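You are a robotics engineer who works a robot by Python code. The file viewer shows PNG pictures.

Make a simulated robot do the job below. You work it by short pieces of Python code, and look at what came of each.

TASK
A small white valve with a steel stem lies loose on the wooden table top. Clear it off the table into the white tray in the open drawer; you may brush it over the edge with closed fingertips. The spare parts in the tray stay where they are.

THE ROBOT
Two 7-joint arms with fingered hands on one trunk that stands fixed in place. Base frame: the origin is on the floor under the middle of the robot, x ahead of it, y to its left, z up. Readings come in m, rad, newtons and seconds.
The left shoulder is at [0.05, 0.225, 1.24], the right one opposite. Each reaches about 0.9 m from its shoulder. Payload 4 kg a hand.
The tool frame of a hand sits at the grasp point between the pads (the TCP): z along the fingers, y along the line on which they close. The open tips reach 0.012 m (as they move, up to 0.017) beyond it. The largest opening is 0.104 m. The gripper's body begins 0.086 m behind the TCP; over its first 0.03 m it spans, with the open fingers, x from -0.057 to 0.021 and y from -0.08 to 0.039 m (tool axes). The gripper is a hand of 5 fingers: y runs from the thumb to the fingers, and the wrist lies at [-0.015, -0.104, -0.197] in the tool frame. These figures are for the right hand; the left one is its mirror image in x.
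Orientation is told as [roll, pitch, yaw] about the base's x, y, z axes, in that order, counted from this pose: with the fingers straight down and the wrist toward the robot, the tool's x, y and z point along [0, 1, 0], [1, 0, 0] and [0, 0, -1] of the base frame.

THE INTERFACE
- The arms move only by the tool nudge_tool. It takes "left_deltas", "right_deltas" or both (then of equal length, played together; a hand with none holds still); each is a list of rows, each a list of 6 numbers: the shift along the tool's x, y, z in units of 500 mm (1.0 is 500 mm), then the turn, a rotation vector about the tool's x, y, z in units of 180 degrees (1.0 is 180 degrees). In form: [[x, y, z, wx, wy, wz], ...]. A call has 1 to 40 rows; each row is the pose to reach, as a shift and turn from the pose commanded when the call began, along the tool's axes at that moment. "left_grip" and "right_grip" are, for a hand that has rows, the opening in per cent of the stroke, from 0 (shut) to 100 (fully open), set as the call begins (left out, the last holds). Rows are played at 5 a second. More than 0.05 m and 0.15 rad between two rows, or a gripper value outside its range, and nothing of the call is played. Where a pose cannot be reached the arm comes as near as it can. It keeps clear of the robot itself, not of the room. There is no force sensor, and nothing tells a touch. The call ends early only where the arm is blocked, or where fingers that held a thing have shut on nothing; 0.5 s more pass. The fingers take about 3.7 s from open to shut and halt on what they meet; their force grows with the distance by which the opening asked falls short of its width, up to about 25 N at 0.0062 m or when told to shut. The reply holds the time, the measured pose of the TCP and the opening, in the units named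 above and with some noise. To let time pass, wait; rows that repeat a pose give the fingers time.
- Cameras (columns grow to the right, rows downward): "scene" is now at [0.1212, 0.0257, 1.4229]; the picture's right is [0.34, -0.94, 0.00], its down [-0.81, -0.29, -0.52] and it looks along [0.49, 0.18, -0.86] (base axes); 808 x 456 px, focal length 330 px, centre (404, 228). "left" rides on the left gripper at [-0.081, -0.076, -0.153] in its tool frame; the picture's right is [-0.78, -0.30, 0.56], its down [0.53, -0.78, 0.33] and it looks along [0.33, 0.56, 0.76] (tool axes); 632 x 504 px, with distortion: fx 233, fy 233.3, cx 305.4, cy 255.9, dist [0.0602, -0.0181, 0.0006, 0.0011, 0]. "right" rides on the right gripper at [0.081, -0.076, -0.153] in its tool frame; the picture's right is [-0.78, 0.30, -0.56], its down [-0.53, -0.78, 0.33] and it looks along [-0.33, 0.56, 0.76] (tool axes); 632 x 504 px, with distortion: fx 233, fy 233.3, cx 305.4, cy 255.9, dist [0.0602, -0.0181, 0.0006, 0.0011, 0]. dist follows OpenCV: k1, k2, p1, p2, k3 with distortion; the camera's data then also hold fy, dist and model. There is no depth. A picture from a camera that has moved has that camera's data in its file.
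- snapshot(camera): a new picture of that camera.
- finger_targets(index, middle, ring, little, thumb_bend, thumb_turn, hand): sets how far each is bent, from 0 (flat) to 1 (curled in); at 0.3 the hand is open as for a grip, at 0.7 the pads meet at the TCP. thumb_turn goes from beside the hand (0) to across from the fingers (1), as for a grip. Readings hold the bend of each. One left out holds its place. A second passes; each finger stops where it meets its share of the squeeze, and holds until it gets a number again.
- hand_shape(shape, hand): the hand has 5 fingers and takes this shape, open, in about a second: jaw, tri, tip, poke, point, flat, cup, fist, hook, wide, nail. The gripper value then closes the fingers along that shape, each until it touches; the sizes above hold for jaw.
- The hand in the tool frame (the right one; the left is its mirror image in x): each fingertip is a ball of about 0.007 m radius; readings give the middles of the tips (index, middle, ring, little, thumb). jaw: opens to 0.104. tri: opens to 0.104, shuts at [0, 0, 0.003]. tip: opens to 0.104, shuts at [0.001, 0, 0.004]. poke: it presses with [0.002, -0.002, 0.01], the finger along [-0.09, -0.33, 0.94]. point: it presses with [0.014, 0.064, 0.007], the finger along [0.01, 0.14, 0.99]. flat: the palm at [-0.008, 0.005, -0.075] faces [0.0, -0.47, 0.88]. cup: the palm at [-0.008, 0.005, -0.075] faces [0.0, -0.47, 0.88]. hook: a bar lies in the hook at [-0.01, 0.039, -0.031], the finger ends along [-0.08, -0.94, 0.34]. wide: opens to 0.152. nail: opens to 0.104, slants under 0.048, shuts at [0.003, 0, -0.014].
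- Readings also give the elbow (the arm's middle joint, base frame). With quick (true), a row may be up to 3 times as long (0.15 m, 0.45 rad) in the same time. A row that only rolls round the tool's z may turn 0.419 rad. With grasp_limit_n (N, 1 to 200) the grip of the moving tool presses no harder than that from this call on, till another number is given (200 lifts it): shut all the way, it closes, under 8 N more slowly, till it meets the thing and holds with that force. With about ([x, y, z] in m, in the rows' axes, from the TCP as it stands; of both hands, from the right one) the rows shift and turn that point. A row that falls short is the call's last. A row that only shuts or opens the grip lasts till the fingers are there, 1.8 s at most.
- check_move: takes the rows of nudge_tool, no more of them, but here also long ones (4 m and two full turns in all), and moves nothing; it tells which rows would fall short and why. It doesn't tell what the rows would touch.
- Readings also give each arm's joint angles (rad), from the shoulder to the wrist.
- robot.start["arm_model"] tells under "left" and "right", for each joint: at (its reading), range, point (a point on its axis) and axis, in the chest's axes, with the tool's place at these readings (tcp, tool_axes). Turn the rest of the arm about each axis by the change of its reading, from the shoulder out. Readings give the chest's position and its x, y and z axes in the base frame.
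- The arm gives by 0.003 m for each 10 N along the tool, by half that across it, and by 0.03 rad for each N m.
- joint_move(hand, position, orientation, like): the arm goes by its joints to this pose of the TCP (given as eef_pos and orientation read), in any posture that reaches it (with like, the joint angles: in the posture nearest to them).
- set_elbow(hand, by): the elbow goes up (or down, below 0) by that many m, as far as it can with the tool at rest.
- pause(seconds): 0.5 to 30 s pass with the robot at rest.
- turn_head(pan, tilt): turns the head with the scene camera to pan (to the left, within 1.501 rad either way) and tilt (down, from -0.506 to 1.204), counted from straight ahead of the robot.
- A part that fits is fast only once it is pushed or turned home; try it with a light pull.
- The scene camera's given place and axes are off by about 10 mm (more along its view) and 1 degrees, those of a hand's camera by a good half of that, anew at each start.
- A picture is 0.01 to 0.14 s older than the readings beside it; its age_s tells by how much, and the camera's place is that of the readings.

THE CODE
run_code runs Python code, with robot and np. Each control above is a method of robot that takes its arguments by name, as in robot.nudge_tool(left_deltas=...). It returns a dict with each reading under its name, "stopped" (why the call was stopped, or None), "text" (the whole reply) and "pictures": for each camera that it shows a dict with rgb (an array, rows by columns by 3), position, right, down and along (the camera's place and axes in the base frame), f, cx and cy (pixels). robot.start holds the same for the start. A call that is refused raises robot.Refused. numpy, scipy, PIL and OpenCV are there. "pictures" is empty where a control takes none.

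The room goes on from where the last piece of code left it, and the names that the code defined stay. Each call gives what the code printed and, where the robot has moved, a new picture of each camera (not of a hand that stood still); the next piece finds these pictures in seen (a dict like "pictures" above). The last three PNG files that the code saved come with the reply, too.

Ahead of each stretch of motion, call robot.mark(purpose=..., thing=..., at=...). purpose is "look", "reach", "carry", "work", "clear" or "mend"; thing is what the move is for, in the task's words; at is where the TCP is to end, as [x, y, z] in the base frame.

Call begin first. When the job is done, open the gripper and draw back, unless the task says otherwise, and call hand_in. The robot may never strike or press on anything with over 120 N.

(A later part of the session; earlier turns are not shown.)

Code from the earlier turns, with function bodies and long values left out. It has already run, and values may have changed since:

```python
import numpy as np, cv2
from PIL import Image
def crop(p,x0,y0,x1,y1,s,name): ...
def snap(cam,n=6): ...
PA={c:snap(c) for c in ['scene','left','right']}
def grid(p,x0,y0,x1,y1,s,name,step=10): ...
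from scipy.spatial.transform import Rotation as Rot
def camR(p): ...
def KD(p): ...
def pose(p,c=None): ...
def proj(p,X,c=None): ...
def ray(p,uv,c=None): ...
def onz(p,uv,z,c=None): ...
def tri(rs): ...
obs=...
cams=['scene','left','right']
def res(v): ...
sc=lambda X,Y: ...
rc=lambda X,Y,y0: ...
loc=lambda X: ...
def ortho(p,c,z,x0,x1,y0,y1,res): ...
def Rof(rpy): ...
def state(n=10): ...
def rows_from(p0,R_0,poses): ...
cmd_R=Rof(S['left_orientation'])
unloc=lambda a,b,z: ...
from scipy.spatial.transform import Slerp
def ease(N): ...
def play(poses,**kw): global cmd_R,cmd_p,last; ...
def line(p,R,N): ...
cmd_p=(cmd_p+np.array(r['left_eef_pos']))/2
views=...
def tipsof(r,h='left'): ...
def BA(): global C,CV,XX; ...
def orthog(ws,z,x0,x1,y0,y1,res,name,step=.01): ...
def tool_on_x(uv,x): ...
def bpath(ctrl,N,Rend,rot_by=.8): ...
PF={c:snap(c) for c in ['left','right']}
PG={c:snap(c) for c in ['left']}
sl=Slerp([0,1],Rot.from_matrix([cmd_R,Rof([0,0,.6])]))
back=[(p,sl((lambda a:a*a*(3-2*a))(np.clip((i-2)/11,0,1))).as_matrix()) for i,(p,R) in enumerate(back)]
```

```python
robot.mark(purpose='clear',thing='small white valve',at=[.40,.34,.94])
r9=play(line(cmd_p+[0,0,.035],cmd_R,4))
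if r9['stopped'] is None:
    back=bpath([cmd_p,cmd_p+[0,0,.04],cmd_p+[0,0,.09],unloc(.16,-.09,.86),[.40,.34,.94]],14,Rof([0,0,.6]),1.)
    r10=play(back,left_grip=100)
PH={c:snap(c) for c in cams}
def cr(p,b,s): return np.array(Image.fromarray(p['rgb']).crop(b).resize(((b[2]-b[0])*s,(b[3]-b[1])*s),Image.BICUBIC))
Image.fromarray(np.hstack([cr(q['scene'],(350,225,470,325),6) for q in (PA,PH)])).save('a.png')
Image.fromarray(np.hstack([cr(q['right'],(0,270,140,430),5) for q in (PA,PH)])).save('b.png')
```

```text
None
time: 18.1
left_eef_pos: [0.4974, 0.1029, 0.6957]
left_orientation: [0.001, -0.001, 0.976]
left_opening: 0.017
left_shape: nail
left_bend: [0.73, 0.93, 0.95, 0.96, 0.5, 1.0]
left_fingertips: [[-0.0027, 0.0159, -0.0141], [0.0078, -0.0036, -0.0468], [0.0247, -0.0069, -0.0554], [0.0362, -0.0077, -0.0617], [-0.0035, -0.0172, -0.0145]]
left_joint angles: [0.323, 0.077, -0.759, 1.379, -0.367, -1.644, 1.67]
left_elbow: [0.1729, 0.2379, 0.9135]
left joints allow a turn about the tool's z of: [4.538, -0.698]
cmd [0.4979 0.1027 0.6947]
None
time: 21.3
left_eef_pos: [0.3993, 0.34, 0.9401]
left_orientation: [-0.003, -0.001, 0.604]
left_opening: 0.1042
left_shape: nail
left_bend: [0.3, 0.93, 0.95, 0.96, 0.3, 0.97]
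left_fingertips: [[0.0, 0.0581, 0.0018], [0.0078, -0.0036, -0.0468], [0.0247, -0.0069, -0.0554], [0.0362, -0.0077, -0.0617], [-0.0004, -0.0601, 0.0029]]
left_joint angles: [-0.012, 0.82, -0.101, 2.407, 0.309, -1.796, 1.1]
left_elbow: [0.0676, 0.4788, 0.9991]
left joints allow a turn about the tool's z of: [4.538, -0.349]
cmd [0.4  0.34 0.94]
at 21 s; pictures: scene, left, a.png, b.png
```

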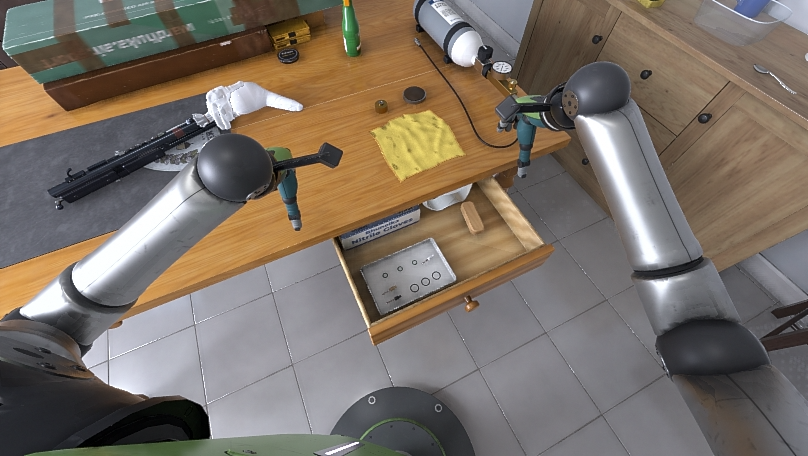

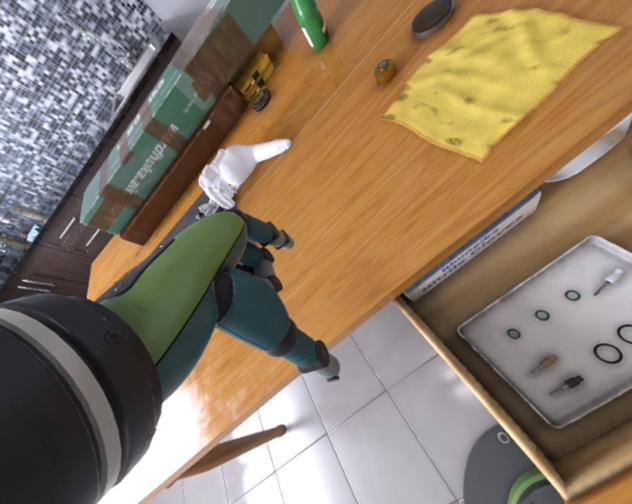

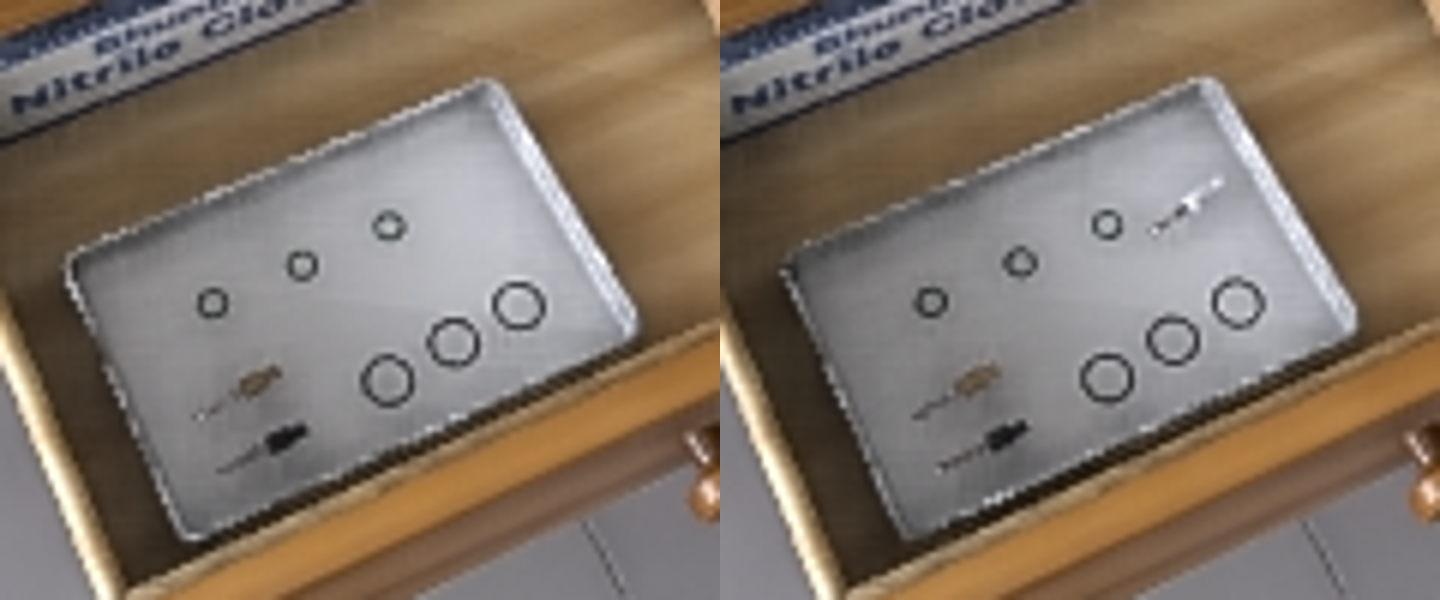

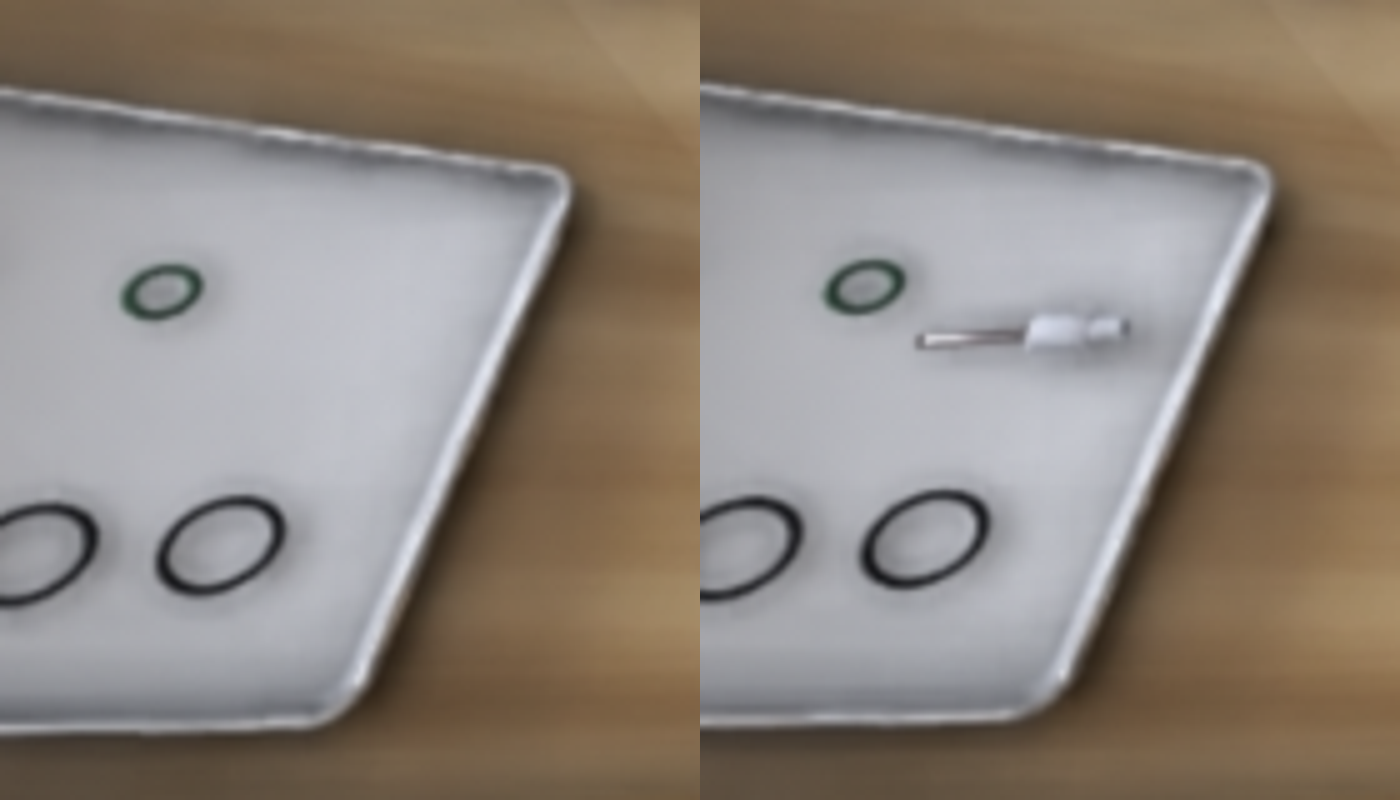

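Request:
hand_in()

```text
Handed in.
```

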